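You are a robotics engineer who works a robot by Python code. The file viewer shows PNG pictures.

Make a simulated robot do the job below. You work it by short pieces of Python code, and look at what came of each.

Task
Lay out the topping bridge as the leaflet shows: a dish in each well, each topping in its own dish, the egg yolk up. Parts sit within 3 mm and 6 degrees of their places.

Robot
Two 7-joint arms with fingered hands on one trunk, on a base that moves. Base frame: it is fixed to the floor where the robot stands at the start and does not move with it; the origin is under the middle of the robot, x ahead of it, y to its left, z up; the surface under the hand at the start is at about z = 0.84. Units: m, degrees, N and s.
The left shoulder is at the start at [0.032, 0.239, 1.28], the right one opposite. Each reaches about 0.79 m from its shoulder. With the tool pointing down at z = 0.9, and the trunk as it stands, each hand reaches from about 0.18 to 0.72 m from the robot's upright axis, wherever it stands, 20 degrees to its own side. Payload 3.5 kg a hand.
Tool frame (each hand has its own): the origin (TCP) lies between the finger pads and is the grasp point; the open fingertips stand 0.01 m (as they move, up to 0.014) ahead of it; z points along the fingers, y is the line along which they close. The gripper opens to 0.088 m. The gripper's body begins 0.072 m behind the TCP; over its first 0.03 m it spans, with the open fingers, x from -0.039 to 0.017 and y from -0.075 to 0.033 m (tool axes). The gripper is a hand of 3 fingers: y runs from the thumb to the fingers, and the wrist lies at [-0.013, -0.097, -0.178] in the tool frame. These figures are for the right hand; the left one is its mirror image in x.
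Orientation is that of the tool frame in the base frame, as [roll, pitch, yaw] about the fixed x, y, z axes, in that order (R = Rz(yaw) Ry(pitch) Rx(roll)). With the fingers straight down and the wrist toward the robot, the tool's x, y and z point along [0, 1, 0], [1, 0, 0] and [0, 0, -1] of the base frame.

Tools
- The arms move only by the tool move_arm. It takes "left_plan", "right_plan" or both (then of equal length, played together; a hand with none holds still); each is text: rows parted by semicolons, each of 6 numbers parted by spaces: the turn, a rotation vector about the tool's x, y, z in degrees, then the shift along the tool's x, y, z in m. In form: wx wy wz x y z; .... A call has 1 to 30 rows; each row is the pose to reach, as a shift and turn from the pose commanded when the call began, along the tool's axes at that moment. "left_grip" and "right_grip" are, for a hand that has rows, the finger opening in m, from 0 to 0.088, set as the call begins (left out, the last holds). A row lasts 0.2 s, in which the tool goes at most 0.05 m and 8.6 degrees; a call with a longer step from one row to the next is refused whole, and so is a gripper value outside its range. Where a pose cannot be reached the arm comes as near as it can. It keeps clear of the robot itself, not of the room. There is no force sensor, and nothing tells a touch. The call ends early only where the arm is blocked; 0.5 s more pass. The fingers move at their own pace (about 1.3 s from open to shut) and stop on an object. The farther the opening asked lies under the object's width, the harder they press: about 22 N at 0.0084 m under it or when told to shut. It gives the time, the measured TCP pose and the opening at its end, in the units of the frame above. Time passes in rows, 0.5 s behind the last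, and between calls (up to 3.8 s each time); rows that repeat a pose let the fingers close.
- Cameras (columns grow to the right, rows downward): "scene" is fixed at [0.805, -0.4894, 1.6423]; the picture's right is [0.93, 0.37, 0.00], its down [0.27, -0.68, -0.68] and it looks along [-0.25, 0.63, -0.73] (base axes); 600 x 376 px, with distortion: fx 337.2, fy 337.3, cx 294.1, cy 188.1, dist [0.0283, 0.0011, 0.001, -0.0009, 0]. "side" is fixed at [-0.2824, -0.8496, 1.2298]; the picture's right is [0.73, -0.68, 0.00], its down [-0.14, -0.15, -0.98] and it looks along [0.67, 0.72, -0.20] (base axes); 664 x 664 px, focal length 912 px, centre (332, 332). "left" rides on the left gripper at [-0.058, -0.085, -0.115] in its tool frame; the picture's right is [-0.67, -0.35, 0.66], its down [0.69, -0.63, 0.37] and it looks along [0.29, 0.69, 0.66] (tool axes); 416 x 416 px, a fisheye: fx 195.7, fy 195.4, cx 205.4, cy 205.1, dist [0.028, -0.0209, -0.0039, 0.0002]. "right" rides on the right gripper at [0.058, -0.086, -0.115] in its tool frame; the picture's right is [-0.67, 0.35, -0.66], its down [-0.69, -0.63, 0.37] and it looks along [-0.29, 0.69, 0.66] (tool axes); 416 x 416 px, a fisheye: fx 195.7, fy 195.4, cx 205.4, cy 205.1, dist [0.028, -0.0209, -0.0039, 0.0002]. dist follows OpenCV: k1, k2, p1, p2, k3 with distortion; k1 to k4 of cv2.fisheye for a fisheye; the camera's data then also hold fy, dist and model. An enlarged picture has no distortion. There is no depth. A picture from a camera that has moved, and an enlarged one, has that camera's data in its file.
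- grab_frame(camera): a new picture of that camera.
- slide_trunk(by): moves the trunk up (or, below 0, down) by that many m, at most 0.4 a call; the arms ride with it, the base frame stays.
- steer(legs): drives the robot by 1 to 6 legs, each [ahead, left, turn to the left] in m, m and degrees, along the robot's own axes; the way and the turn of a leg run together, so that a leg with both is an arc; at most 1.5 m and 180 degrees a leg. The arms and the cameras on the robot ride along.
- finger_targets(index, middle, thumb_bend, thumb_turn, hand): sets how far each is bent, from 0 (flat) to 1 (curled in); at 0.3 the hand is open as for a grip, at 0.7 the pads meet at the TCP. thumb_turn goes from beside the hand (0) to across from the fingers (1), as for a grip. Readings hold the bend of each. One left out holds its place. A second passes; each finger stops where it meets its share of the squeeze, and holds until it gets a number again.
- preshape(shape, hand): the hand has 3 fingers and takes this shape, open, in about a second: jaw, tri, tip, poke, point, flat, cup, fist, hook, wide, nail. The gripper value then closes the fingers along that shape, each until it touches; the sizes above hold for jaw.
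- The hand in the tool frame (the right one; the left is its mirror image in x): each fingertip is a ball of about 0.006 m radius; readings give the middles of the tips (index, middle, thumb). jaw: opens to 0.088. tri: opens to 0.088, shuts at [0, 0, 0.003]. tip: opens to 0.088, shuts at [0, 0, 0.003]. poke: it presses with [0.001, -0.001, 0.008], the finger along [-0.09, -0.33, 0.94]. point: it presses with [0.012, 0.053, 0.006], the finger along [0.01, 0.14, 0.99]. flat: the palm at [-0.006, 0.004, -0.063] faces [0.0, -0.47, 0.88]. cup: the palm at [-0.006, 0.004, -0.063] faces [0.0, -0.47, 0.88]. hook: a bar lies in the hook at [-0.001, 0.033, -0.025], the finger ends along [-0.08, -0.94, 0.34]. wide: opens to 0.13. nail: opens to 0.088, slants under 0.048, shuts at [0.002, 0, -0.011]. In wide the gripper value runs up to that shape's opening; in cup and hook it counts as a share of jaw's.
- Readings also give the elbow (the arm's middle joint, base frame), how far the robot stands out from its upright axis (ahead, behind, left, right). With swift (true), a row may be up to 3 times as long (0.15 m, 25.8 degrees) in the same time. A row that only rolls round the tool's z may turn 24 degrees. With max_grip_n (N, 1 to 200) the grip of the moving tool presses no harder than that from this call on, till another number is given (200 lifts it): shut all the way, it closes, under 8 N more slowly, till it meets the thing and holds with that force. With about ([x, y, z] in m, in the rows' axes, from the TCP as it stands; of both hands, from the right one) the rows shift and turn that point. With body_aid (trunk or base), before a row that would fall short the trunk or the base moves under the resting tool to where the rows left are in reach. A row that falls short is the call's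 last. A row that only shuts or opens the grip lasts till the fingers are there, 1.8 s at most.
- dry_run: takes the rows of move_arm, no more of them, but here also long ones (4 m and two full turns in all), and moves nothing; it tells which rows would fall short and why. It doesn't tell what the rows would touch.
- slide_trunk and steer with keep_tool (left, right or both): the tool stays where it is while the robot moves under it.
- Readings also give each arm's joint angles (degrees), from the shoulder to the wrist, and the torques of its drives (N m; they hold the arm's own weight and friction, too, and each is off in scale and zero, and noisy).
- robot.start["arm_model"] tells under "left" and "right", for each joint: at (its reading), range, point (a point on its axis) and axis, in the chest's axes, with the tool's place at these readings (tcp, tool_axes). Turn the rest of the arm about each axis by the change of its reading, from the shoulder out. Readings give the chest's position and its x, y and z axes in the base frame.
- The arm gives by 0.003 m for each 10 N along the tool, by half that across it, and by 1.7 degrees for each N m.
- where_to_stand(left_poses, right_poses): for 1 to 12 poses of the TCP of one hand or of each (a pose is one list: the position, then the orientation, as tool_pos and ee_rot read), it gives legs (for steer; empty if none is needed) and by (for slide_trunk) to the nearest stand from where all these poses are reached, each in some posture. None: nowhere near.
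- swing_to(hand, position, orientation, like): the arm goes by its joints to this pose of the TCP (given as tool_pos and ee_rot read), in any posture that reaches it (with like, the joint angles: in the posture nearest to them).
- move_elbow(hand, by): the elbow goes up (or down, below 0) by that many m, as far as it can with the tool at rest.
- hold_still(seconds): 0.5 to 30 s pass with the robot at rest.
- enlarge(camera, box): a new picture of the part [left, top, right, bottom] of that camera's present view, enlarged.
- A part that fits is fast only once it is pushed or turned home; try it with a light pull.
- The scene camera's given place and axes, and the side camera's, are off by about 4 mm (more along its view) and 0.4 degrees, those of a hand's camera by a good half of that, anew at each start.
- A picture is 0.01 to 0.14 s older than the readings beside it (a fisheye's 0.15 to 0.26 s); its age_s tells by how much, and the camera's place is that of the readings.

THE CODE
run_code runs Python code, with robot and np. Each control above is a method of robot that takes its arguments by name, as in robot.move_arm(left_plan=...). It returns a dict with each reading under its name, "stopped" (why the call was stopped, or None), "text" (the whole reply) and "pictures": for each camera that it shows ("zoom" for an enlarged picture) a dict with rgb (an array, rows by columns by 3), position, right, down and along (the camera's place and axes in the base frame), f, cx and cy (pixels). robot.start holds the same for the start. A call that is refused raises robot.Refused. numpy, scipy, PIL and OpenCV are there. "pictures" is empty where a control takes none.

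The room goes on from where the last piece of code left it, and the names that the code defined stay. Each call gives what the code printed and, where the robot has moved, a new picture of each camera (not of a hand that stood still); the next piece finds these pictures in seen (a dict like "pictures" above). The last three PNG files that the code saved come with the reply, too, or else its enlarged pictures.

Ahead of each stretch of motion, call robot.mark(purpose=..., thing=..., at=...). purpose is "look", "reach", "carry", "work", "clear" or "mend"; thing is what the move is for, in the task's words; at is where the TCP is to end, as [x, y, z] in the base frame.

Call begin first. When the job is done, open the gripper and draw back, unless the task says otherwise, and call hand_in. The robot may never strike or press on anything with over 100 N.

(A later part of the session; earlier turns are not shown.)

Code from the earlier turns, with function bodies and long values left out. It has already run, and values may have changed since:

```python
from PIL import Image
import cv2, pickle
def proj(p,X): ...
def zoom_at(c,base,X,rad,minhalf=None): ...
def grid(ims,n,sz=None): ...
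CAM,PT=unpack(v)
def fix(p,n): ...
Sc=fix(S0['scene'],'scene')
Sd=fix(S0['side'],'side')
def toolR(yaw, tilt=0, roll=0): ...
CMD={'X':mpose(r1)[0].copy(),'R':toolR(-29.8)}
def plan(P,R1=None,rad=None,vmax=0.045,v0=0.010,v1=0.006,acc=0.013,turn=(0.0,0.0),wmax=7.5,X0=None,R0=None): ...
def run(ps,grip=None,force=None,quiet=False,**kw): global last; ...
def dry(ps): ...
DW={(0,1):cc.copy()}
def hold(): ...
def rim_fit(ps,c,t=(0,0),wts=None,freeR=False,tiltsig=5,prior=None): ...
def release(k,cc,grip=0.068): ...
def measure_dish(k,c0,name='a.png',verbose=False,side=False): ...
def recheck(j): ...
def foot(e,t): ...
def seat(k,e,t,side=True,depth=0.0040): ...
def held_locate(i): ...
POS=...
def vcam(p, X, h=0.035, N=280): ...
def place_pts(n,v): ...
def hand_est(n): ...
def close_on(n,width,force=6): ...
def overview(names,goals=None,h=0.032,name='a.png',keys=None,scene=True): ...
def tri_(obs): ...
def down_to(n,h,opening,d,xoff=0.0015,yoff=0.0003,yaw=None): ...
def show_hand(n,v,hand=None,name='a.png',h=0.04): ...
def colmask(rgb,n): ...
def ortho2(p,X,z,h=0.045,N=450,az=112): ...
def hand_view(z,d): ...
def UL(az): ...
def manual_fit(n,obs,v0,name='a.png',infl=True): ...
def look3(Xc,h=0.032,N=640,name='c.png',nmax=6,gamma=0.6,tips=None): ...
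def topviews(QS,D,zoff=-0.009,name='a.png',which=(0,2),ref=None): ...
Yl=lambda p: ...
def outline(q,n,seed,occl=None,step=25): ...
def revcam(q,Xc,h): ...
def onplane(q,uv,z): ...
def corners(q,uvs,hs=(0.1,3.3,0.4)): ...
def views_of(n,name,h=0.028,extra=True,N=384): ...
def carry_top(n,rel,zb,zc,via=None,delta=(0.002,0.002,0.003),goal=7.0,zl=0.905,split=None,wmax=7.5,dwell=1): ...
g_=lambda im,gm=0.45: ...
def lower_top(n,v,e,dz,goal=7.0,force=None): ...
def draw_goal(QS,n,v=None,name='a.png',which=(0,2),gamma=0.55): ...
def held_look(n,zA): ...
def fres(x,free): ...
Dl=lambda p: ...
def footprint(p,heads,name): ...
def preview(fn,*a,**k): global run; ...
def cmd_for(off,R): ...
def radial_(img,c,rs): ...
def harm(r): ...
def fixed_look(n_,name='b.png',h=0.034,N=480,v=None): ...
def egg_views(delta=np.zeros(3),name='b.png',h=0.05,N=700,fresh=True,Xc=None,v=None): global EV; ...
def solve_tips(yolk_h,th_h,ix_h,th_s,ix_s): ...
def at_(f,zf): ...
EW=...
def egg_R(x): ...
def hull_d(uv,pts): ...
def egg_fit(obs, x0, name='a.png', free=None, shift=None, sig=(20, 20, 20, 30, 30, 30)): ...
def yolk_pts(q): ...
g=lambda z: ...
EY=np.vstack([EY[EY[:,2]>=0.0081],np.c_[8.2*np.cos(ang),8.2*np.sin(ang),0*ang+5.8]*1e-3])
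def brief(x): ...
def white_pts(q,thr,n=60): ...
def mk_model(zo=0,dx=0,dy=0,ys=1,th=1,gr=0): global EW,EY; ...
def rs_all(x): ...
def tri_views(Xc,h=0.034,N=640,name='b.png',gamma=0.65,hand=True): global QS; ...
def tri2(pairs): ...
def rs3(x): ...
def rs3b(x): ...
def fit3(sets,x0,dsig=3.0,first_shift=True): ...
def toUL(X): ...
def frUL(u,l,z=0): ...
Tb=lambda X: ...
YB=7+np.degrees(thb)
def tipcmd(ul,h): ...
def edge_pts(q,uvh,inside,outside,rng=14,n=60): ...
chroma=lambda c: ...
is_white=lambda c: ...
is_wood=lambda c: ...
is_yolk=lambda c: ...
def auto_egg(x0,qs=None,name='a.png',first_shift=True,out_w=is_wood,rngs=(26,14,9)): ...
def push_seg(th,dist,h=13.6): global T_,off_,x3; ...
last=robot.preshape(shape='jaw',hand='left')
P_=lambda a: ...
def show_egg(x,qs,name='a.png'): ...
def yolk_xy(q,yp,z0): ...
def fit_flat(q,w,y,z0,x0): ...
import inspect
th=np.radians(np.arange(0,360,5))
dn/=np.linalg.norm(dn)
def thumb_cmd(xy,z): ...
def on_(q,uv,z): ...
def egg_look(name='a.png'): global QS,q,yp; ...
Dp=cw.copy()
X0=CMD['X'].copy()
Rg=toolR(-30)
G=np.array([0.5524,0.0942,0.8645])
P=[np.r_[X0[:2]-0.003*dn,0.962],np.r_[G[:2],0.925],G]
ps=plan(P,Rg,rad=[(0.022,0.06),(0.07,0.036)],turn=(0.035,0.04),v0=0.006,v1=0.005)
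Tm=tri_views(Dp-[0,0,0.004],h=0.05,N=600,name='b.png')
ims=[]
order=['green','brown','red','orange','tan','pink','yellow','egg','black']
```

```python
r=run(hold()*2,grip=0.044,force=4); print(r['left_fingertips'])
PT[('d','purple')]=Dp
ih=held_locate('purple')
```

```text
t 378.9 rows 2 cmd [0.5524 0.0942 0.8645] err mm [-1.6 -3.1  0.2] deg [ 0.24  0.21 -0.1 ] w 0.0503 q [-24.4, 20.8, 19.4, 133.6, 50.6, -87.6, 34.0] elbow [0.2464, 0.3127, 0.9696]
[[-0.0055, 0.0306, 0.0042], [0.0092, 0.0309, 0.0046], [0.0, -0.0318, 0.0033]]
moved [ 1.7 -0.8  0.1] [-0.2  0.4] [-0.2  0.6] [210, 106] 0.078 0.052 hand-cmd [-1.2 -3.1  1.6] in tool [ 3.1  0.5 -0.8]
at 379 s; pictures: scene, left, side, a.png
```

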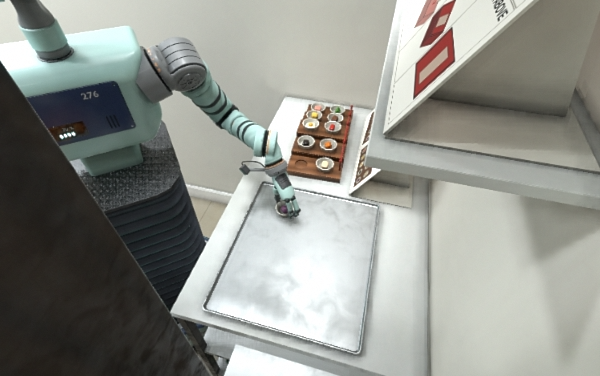

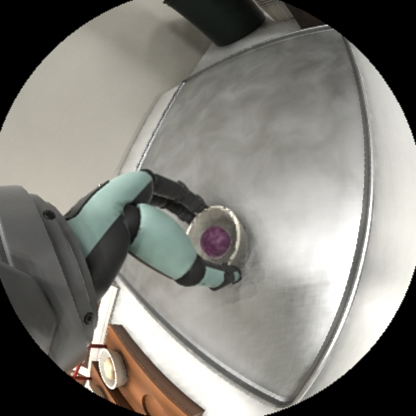

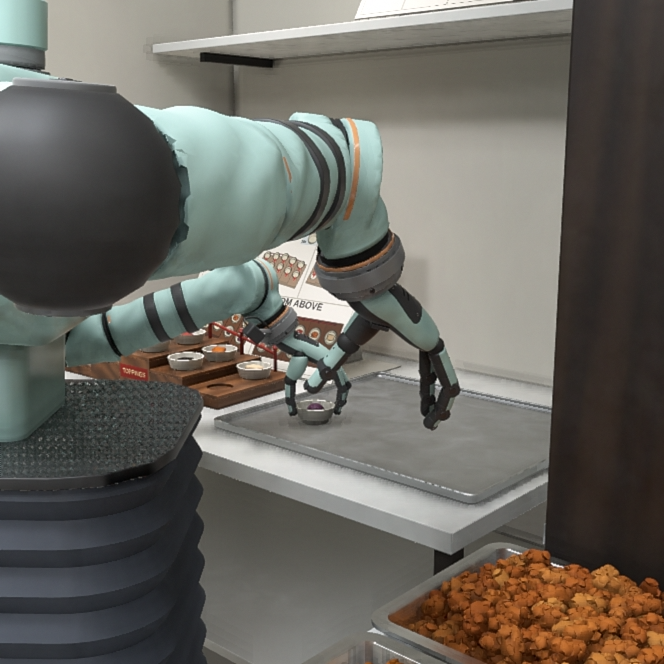

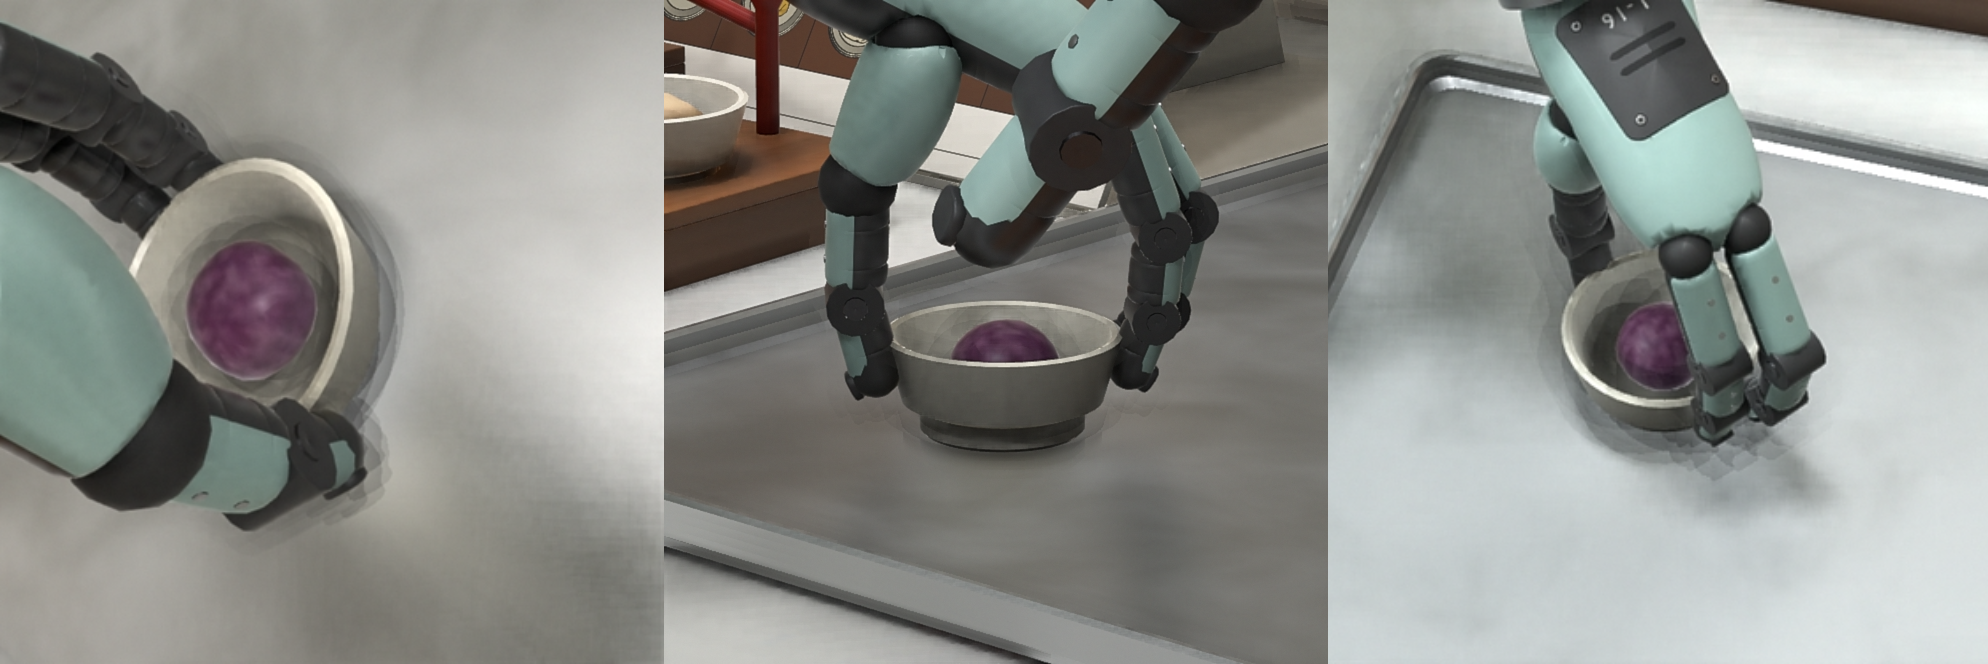

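```python
k=(0,0); w=PT[('w',k)]; IH=ih.copy()
H=w+[0,0,0.0238+0.007]-np.array([0.0004,-0.0008,0.0026]); X0=CMD['X']
ps=plan([np.r_[X0[:2],0.912],np.r_[H[:2],0.912],H],toolR(-29),rad=[(0.028,0.05),(0.04,0.014)],turn=(0.03,0.03),v0=0.006,v1=0.001,acc=0.009,vmax=0.035)
for X,R in ps: print(X.round(4))
t=dry(ps); print(t); assert t.startswith('every')
robot.mark(purpose='carry',thing="the purple topping's dish to its well",at=(H-[0,0,0.011]).tolist())
r=run(ps)
DW.pop((0,0),None)
cc,t_,e,ih2=measure_dish(k,w+[0,0,0.031],side=True)
```

```text
[0.5524 0.0942 0.8747]
[0.5522 0.0959 0.8934]
[0.5496 0.1171 0.9091]
[0.5454 0.1506 0.912 ]
[0.5412 0.1847 0.912 ]
[0.537  0.2187 0.912 ]
[0.533  0.2505 0.912 ]
[0.5299 0.2755 0.9104]
[0.5279 0.2915 0.9028]
[0.5277 0.293  0.8918]
[0.5277 0.293  0.8873]
every row is in reach
t 381.5 rows 11 cmd [0.5277 0.293  0.8873] err mm [-2.6 -2.7  1. ] deg [ 0.01  0.22 -0.3 ] w 0.0502 q [-46.2, 19.8, 48.5, 125.1, 84.2, -75.2, -0.5] elbow [0.163, 0.3757, 1.0429]
 pnp n 5 [0.4 0.2 0.9] [-0.04 -0.03  0.12] maxres 0.9 hand-cmd [-1.2 -1.2  3.1] sd [0.5  0.43 0.53]
 left [0.2 1.2 8.8] [-0.7  1. ] [133] 0.052
  scene [0.3 0.3 8.8] [-0.5  0.6] [140] 0.118
  side [-3.5 -2.8  8.8] [-0.6  0.8] [172] 0.069
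 pnp n 5 [0.  0.2 0.2] [ 0.   -0.02 -0.1 ] maxres 1.9 hand-cmd [-1.6 -1.3  2.4] sd [0.22 0.28 0.29]
FOOT [-0.1  1.3  7.9] tilt [-0.7  1. ] in tool [ 2.5  0.8 -1.1]
at 381 s; pictures: scene, left, side, a.png
```

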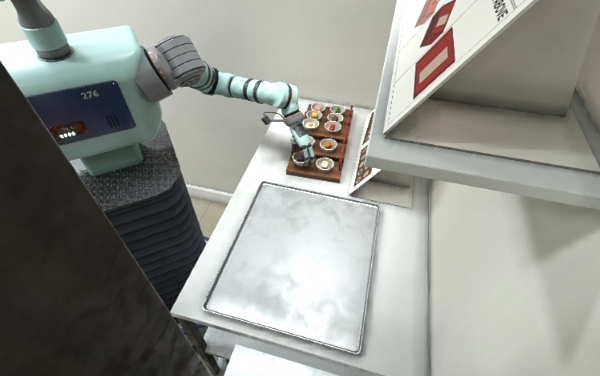

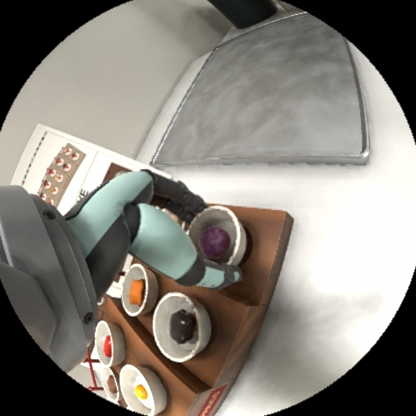

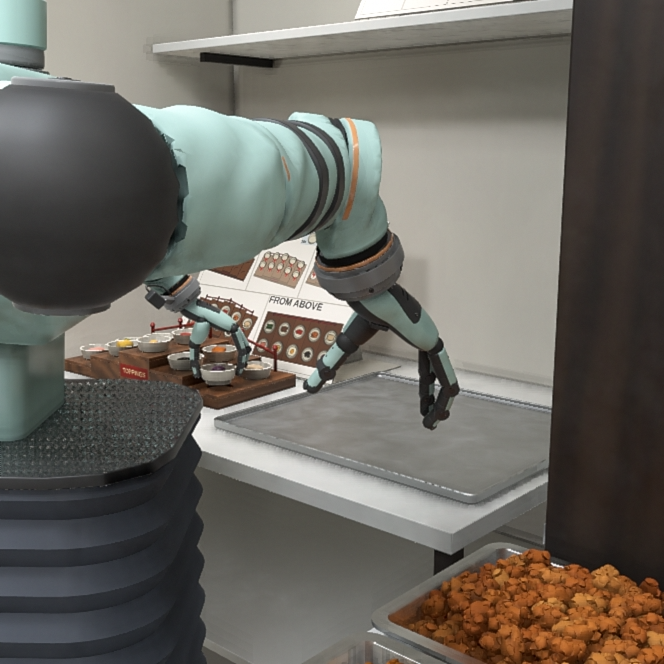

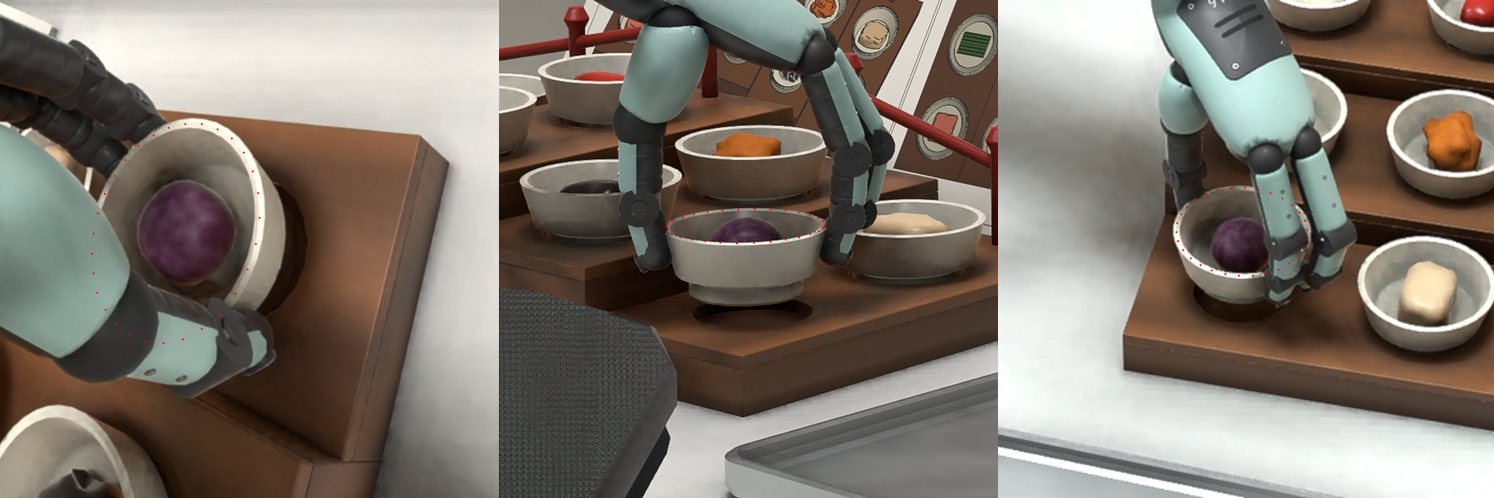

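```python
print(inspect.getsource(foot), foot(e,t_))
cc,ih=seat(k,e,t_,side=True,depth=0.0039)
```

```text
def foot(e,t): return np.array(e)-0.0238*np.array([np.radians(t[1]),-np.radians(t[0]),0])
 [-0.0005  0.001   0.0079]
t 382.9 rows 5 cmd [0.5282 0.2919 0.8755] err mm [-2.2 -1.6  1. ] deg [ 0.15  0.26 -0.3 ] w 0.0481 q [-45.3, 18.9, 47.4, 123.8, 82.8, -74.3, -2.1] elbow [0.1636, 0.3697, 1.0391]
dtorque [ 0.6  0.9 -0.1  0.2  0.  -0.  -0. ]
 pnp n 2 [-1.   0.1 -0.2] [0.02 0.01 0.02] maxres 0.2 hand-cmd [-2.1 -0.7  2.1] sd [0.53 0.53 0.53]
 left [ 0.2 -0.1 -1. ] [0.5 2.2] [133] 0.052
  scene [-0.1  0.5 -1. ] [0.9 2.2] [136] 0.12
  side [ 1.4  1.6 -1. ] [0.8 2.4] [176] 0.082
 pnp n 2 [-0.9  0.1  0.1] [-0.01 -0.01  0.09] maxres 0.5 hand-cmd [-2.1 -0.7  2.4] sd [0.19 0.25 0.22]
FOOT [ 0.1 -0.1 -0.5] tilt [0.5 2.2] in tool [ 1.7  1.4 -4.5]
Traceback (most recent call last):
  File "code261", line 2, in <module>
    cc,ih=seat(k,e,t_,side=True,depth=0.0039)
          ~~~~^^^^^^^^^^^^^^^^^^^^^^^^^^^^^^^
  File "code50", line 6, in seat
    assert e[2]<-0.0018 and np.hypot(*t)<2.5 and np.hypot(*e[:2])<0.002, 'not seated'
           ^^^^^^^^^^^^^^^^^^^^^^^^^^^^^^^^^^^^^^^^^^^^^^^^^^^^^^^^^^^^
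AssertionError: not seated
at 383 s; pictures: scene, left, side, b.png
```

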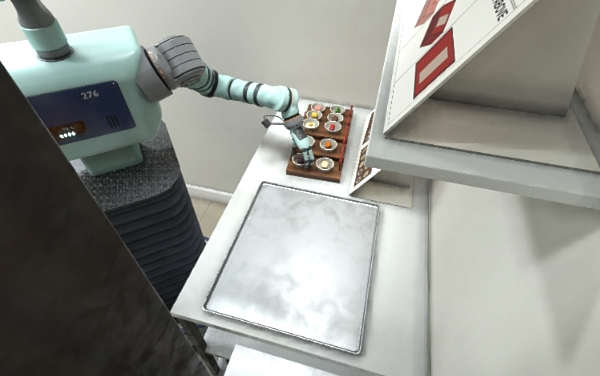

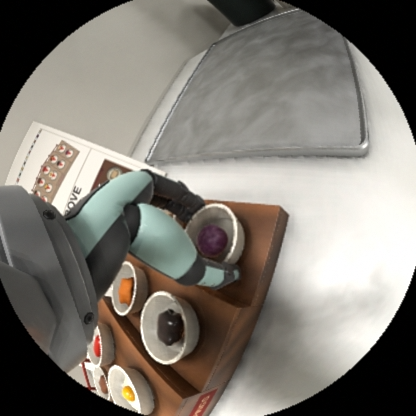

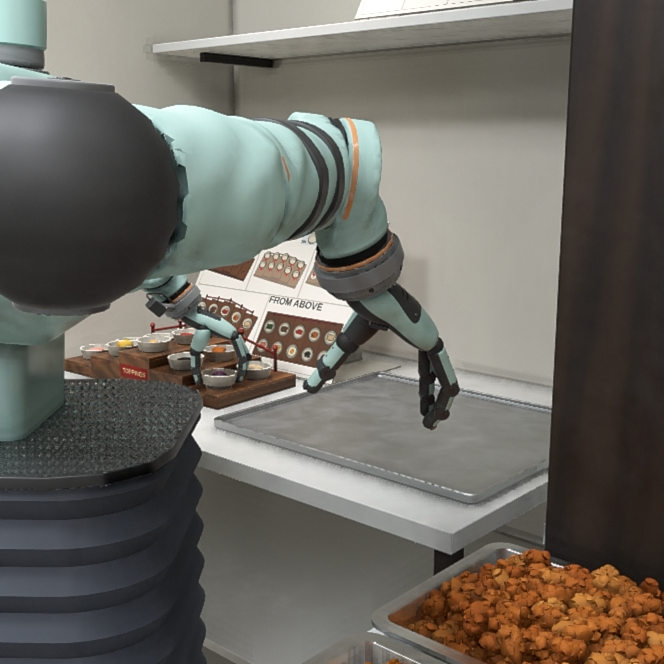

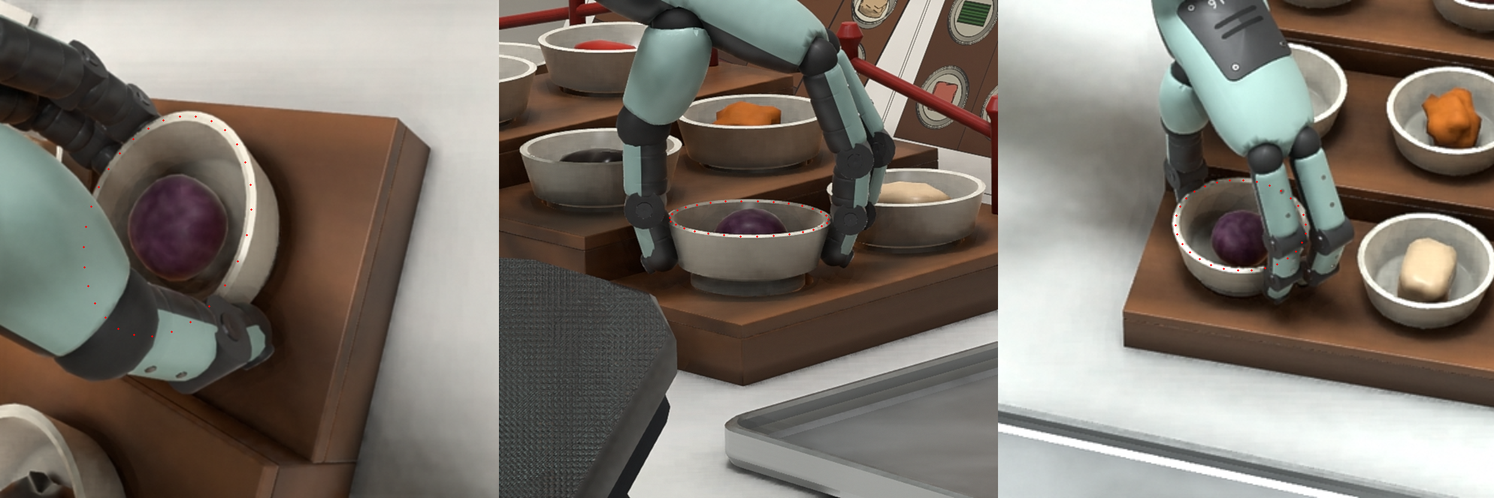

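```python
Xc=w+[0,0,0.006]
QS=look3(Xc,h=0.034,N=800,name='c.png',gamma=0.5)
ims=[]
for q_ in QS:
    im=(255*(q_['rgb']/255.)**0.5).astype(np.uint8).copy()
    for u_ in proj(q_,w+0.0215*np.c_[np.cos(th),np.sin(th),0*th]): cv2.circle(im,tuple(int(round(x)) for x in u_),1,(0,255,255),-1)
    ims.append(im)
Image.fromarray(np.hstack(ims)).save('c.png')
Image.fromarray(ims[1]).resize((1200,1200),Image.LANCZOS).save('a.png')
```

```text
pnp n 2 [-1.   0.1 -0.2] [0.02 0.01 0.02] maxres 0.2 hand-cmd [-2.1 -0.7  2.1] sd [0.53 0.53 0.53]
at 383 s; pictures: a.png
```

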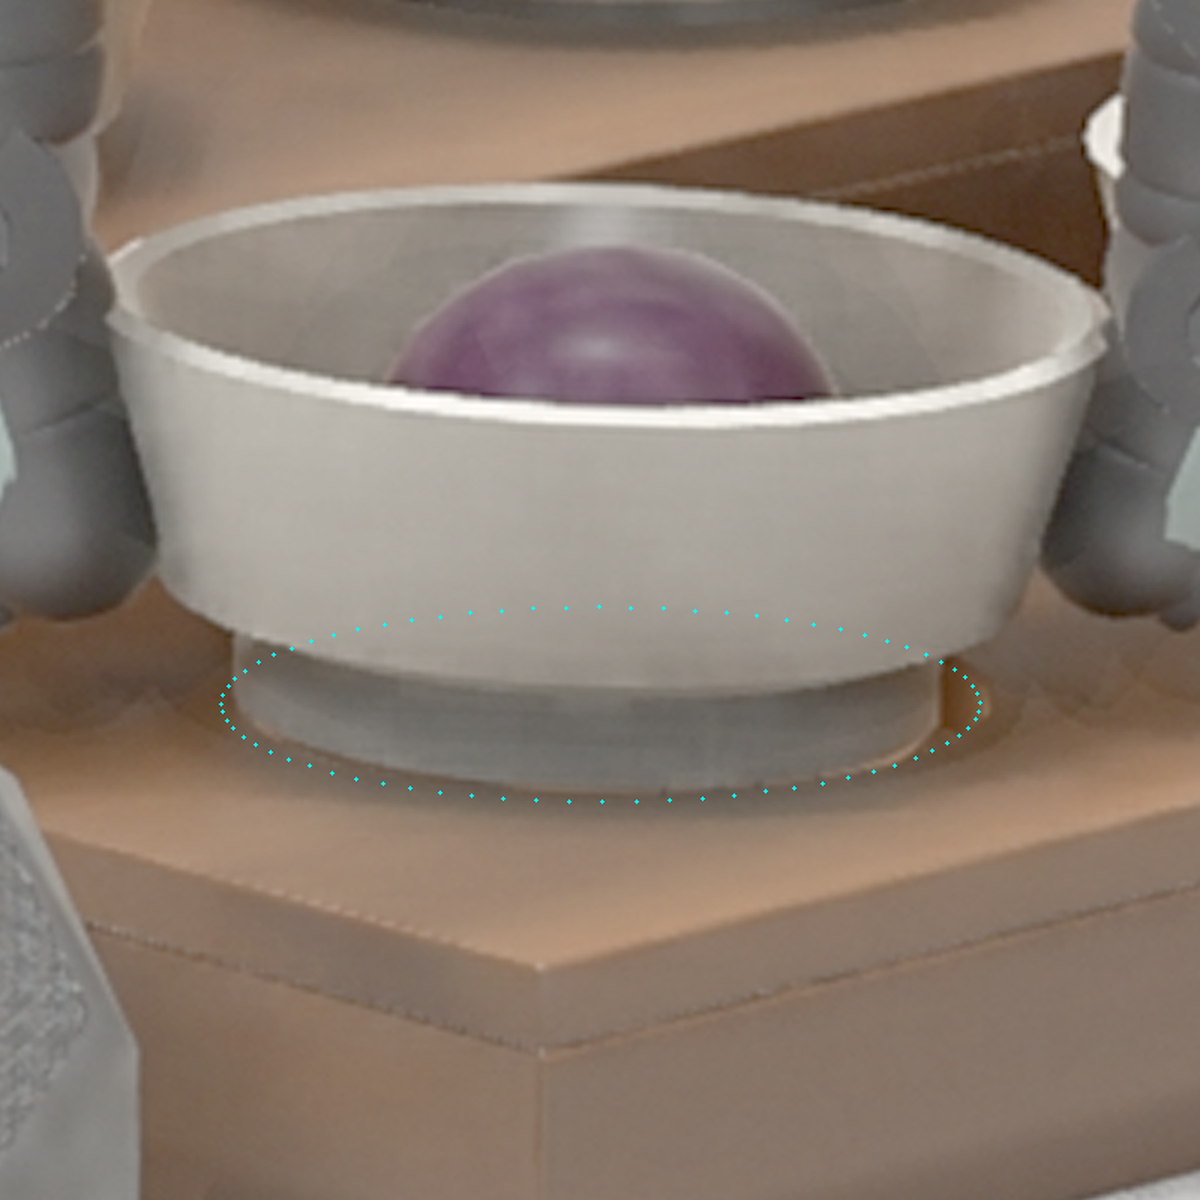

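View /workdir/runs/start0/c.png

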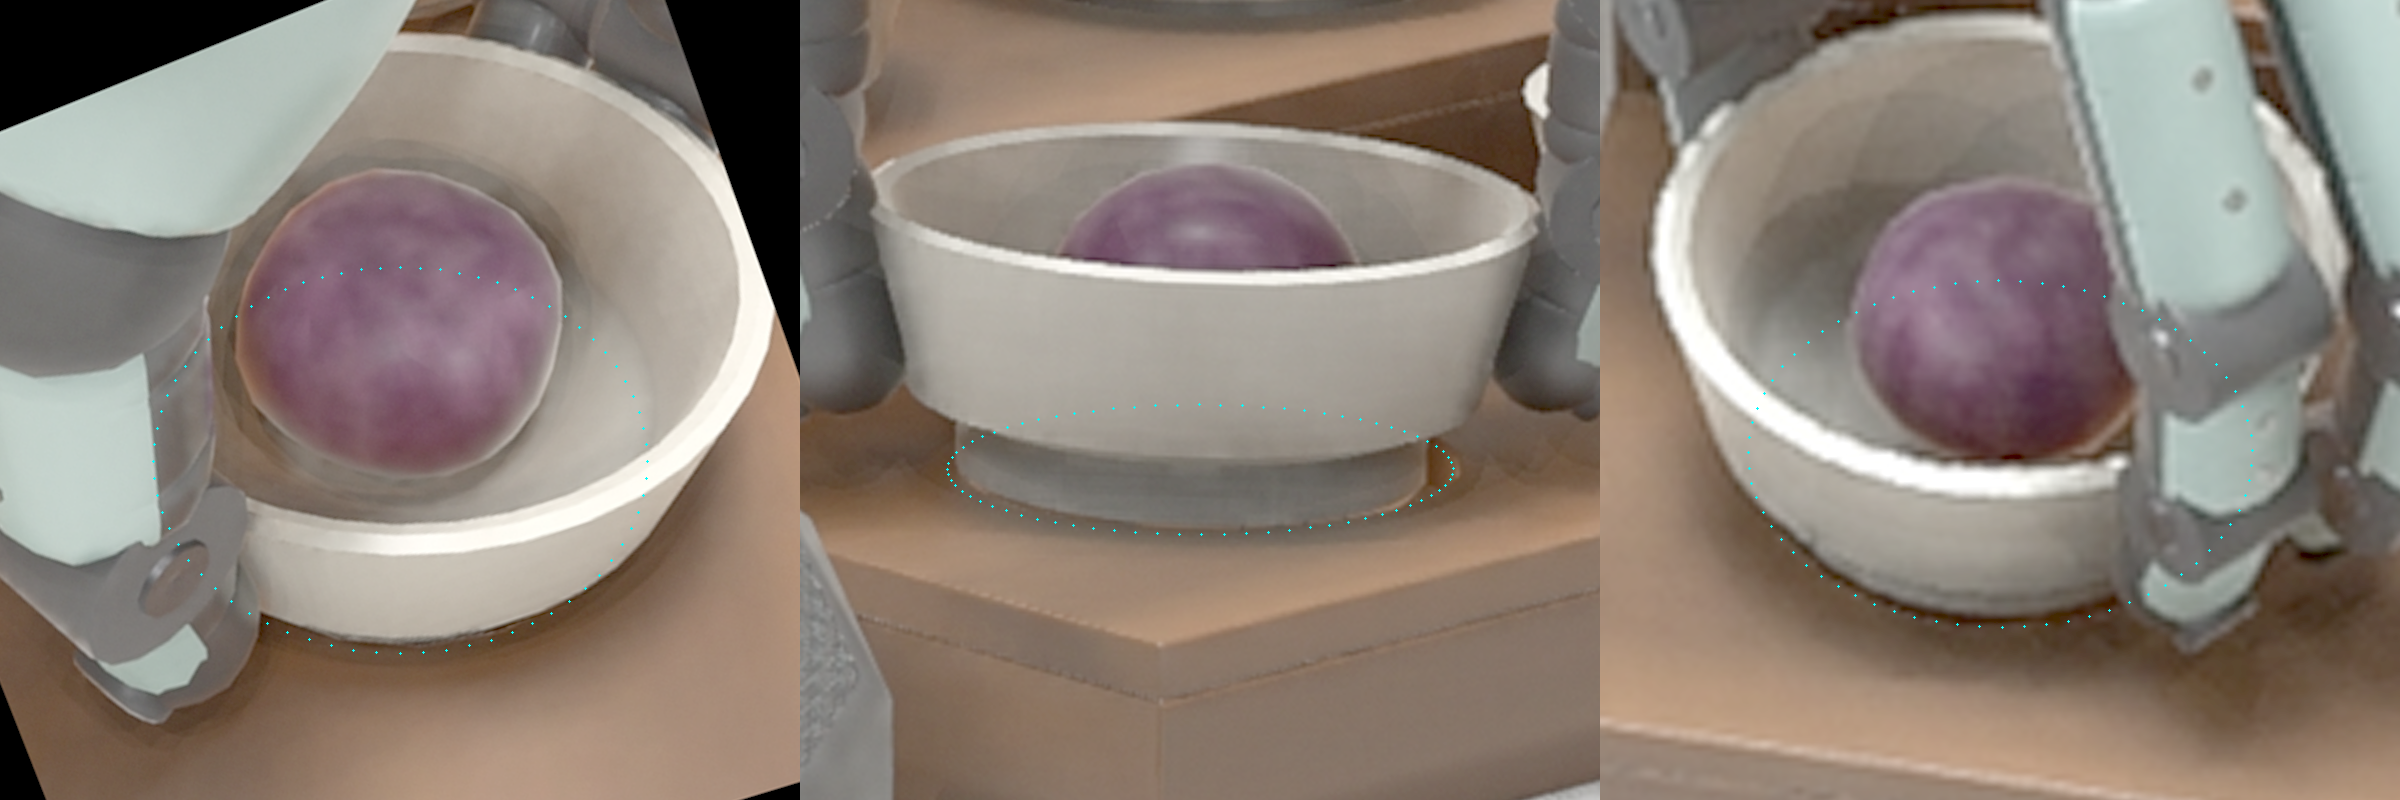

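```python
X0=CMD['X'].copy(); R0=CMD['R']; s_=np.array([0.0014,-0.0005,0])
Xe=X0+s_+[0,0,-0.0024]
robot.mark(purpose='mend',thing="the purple topping's dish into its well",at=Xe.tolist())
ps=[(X0+[0,0,0.0012]+0.2*s_,R0),(X0+[0,0,0.0012]+s_,R0),(X0+s_+[0,0,0.0004],R0),(X0+s_+[0,0,-0.001],R0),(Xe,R0)]
tq=np.array(last['left_joint torques']); r=run(ps); print((np.array(r['left_joint torques'])-tq).round(1))
IH=ih2+[0,0,-0.003]
cc,t_,e,ih3=measure_dish(k,w+[0,0,0.021],name='b.png',side=True)
Xc=w+[0,0,0.006]
q_=vcam(fix(zoom_at('side',Sd,Xc,0.04),'side'),Xc,0.034,1200); im=(255*(q_['rgb']/255.)**0.5).astype(np.uint8).copy()
Image.fromarray(im).save('a.png')
```

```text
t 384.2 rows 5 cmd [0.5296 0.2914 0.8731] err mm [-2.9 -2.9  2.1] deg [ 0.06  0.31 -0.3 ] w 0.0461 q [-44.9, 19.0, 47.1, 123.4, 82.4, -74.1, -2.1] elbow [0.1641, 0.3699, 1.0365]
[-0.2 -0.8 -0.1  0.   0.   0.1 -0. ]
 pnp n 2 [-1.5 -0.7  1.7] [0.01 0.01 0.01] maxres 0.2 hand-cmd [-1.5 -1.3  4. ] sd [0.53 0.53 0.54]
 left [ 1.5 -0.7  0.2] [0.6 2.5] [133] 0.056
  scene [ 2.6 -2.5  0.2] [0.3 1.8] [138] 0.124
  side [-2.3 -6.4  0.2] [0.3 2.4] [170] 0.075
 pnp n 2 [-1.9 -0.9  0.8] [ 0.07  0.06 -0.26] maxres 2.2 hand-cmd [-1.9 -1.5  3.2] sd [0.21 0.3  0.28]
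FOOT [ 2.  -0.6 -1.4] tilt [0.6 2.5] in tool [ 2.6  1.3 -5.2]
at 384 s; pictures: scene, side, b.png, a.png
```

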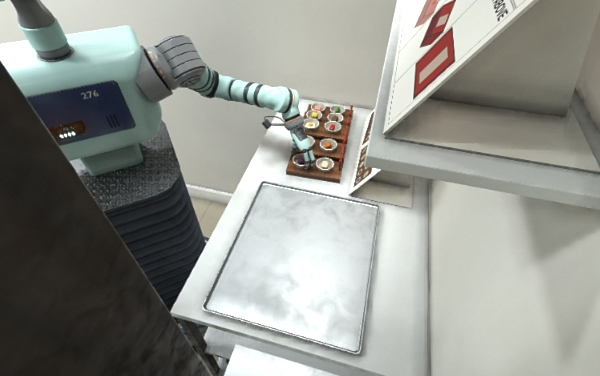

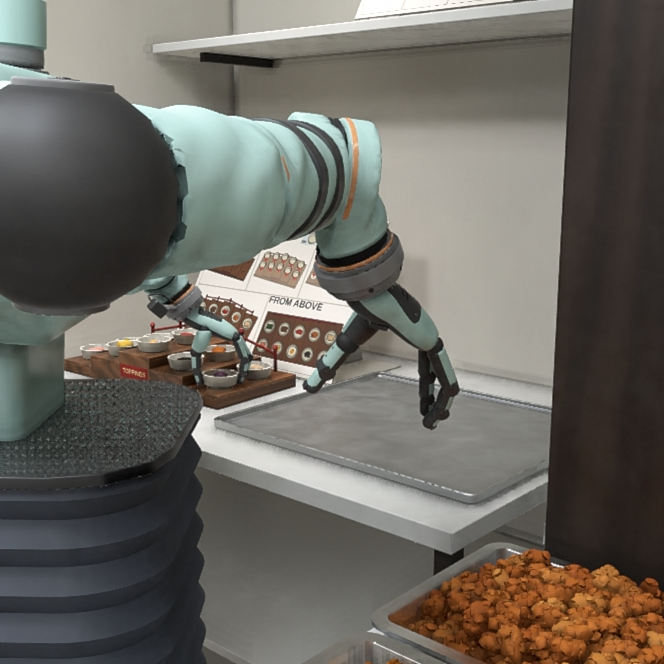

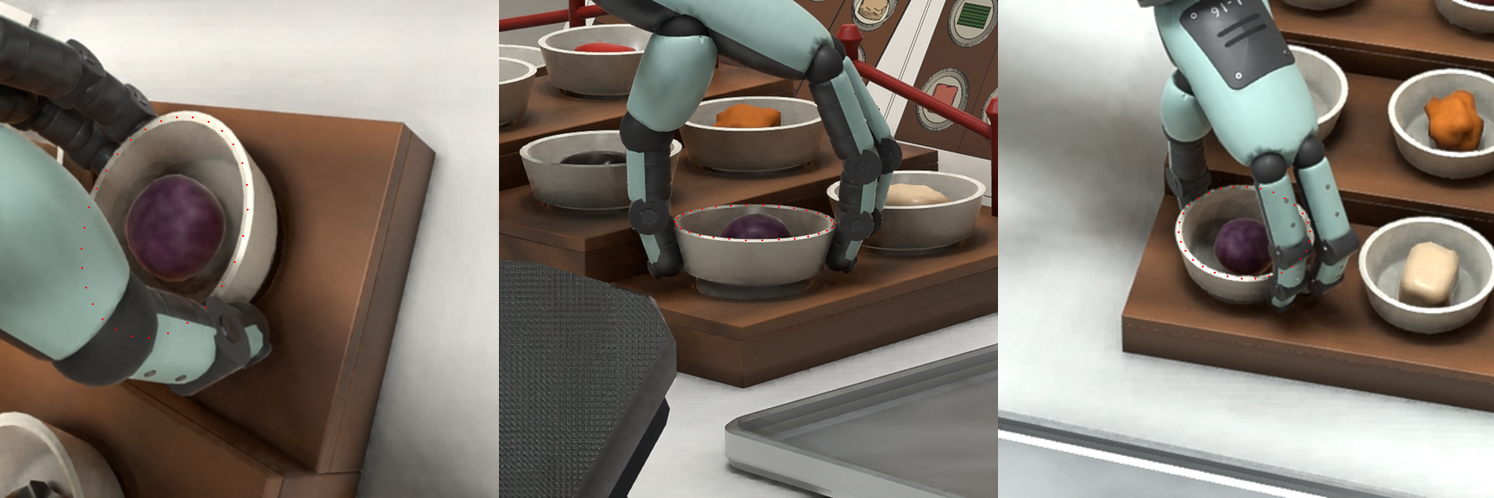

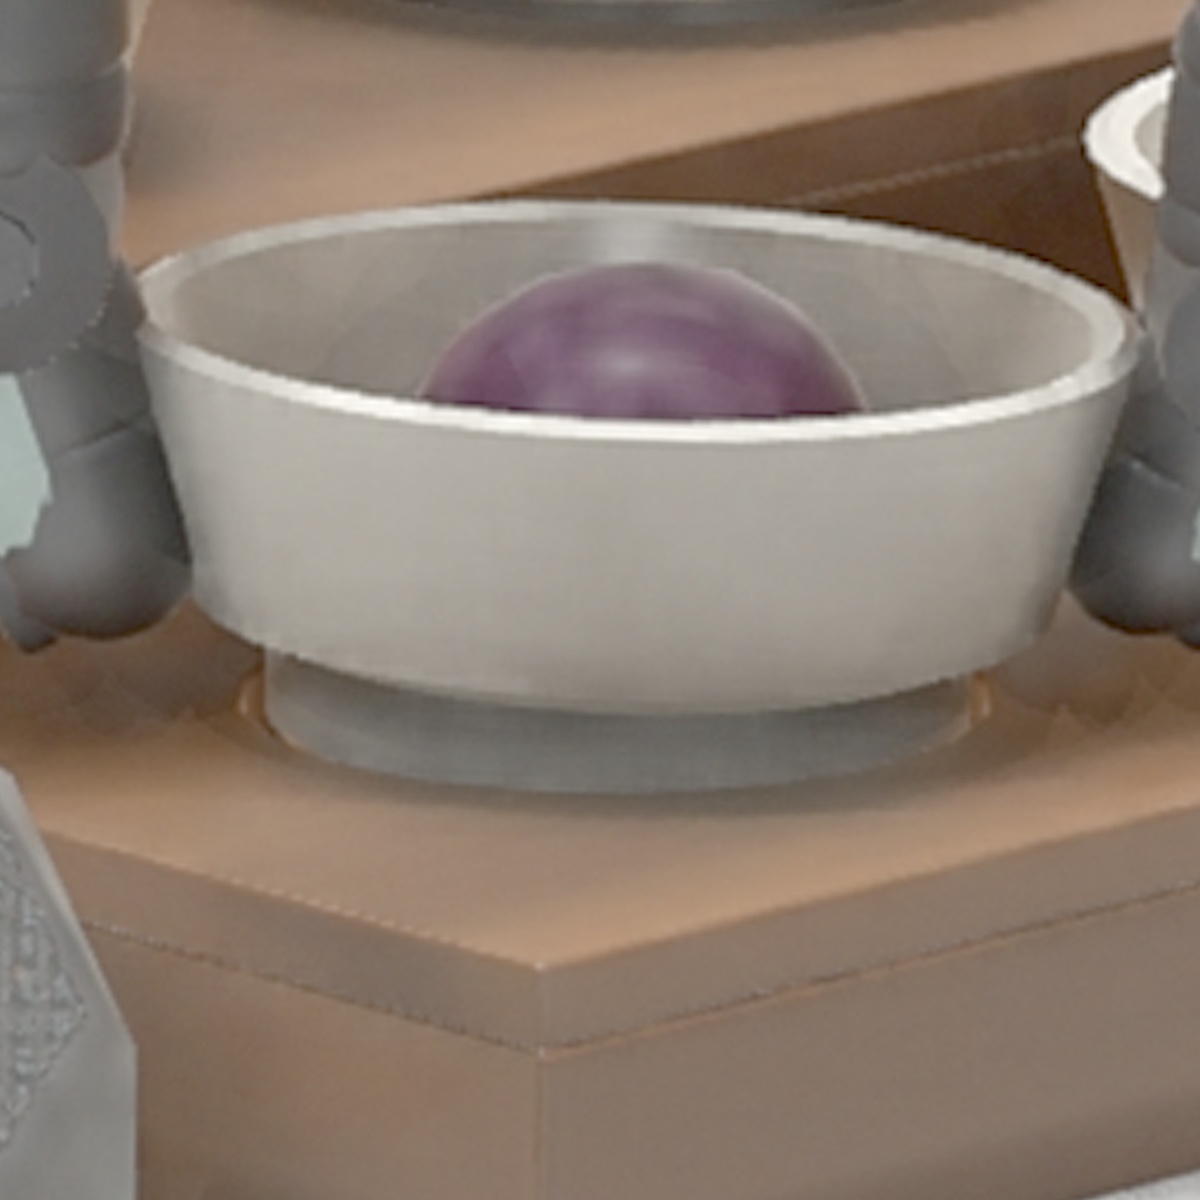

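```python
X0=CMD['X'].copy(); R0=CMD['R']
Xe=X0+[-0.0002,0.0002,-0.0022]
robot.mark(purpose='carry',thing="the purple topping's dish into its well",at=Xe.tolist())
tq=np.array(last['left_joint torques']); r=run([(X0+(Xe-X0)*0.5,R0),(Xe,R0)]); print((np.array(r['left_joint torques'])-tq).round(1))
IH=ih3
cc,t_,e,ih4=measure_dish(k,w+[0,0,0.020],name='b.png',side=True)
q_=vcam(fix(zoom_at('side',Sd,Xc,0.04),'side'),Xc,0.036,1000); im=(255*(q_['rgb']/255.)**0.5).astype(np.uint8).copy()
Image.fromarray(im).save('a.png')
```

```text
t 385.1 rows 2 cmd [0.5294 0.2916 0.8709] err mm [-2.  -1.5  1.7] deg [ 0.15  0.26 -0.3 ] w 0.046 q [-44.8, 18.8, 46.9, 123.2, 82.2, -73.9, -2.5] elbow [0.1628, 0.3675, 1.0357]
[-0.1  0.2 -0.1  0.1 -0.  -0.1  0. ]
 pnp n 2 [-0.5 -0.4  0.4] [0.   0.01 0.  ] maxres 0.2 hand-cmd [-1.2 -0.6  2.8] sd [0.51 0.51 0.52]
 left [ 2.2  0.2 -3.8] [0.8 2. ] [133] 0.056
  scene [ 1.6  0.1 -3.8] [0.9 1.8] [141] 0.122
  side [ 2.2  0.6 -3.8] [0.8 1.7] [192] 0.076
 pnp n 2 [-0.8 -0.6  0.6] [-0.    0.   -0.02] maxres 0.6 hand-cmd [-1.5 -0.7  2.9] sd [0.19 0.25 0.22]
FOOT [ 1.8 -0.  -3.6] tilt [0.8 2. ] in tool [ 2.   1.1 -5.5]
at 385 s; pictures: scene, side, b.png, a.png
```

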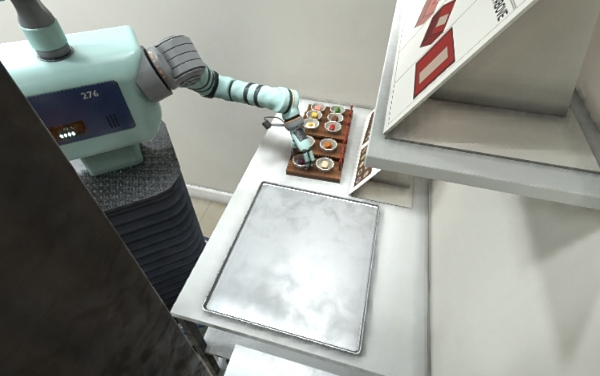

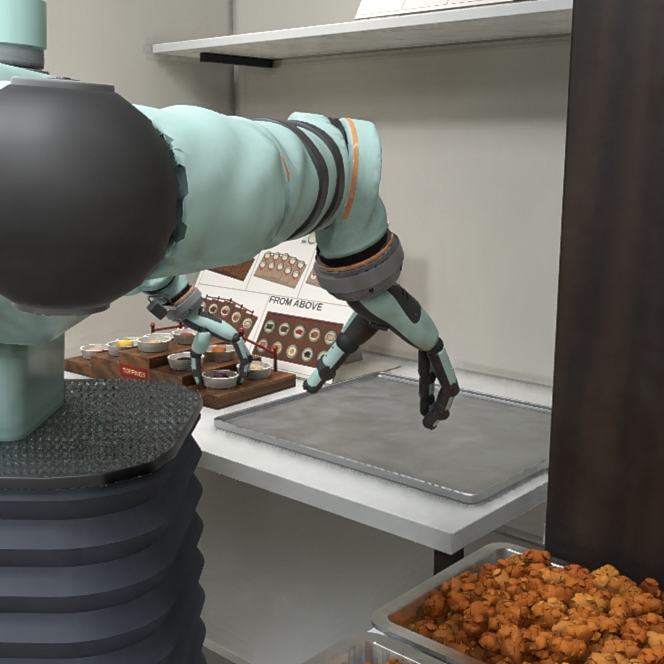

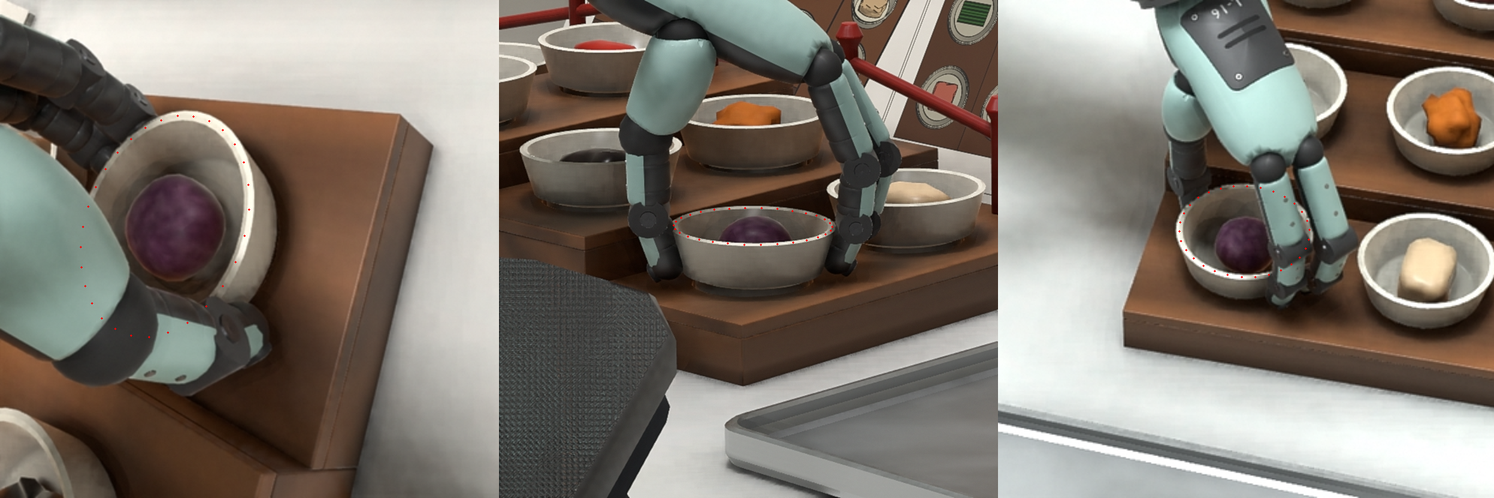

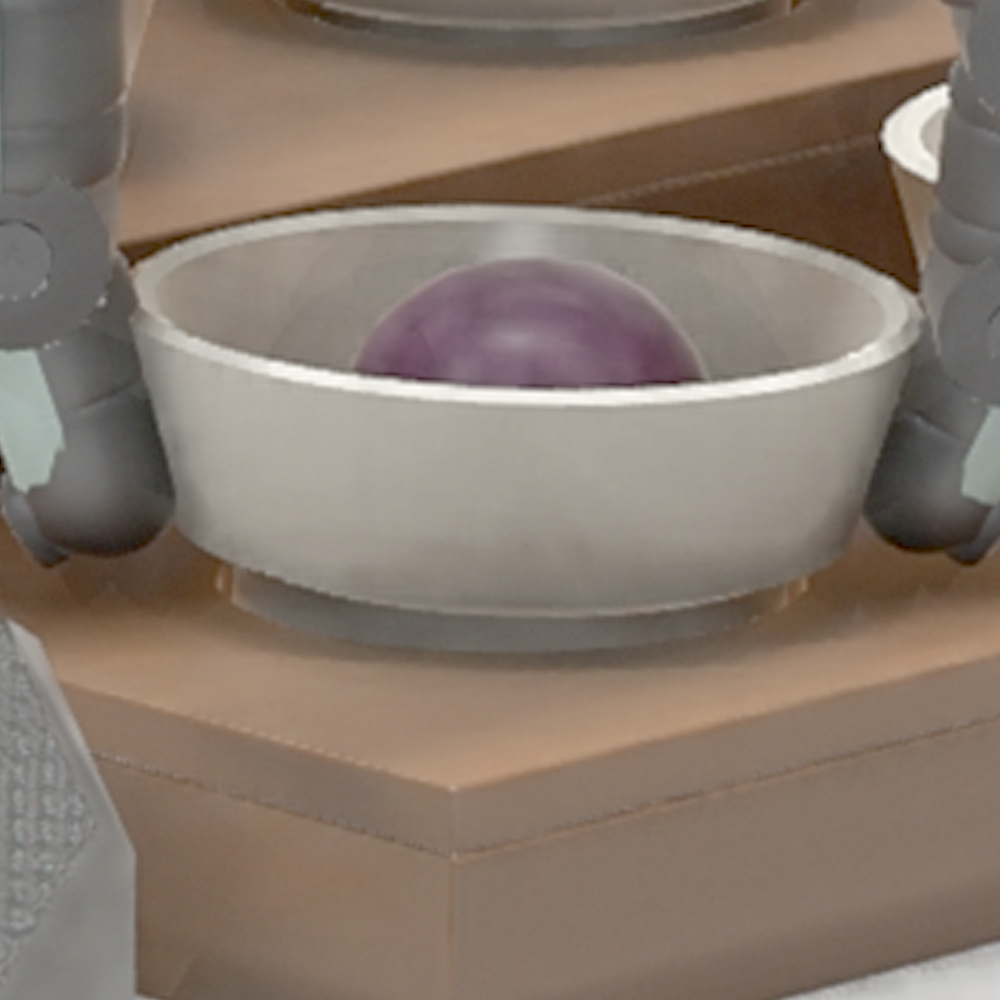

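```python
release(k,np.r_[cc[:2]-[0.0008,-0.0003],0],grip=0.066)
recheck(k)
im,qs=fixed_look('purple',N=700); Image.fromarray(im).save('a.png')
Vs={c:fix(zoom_at(c,seen[c],DW[k]-[0,0,0.006],0.045),c) for c in ('side','scene')}
cw,tw,inf=rim_fit([Vs['side'],Vs['scene']],DW[k]); print(((cw-w)*1e3).round(1),tw,inf['n'],inf['med'])
```

```text
t 386.4 rows 1 cmd [0.5294 0.2916 0.8709] err mm [-2.2 -1.5  1.6] deg [ 0.15  0.26 -0.3 ] w 0.0641 q [-44.8, 18.8, 46.9, 123.2, 82.2, -73.9, -2.5] elbow [0.1628, 0.3675, 1.0357]
[[-0.0044, 0.039, 0.0026], [0.0102, 0.0386, 0.0034], [0.0009, -0.04, 0.0018]]
placed (0, 0) [ 1.5 -0.3 19.7] [ 0.3 -0.3] [149] 0.112
[ 1.5 -0.2 19.6] [-0.0116  0.0537] [208, 152] 0.093
at 386 s; pictures: scene, left, side, a.png
```

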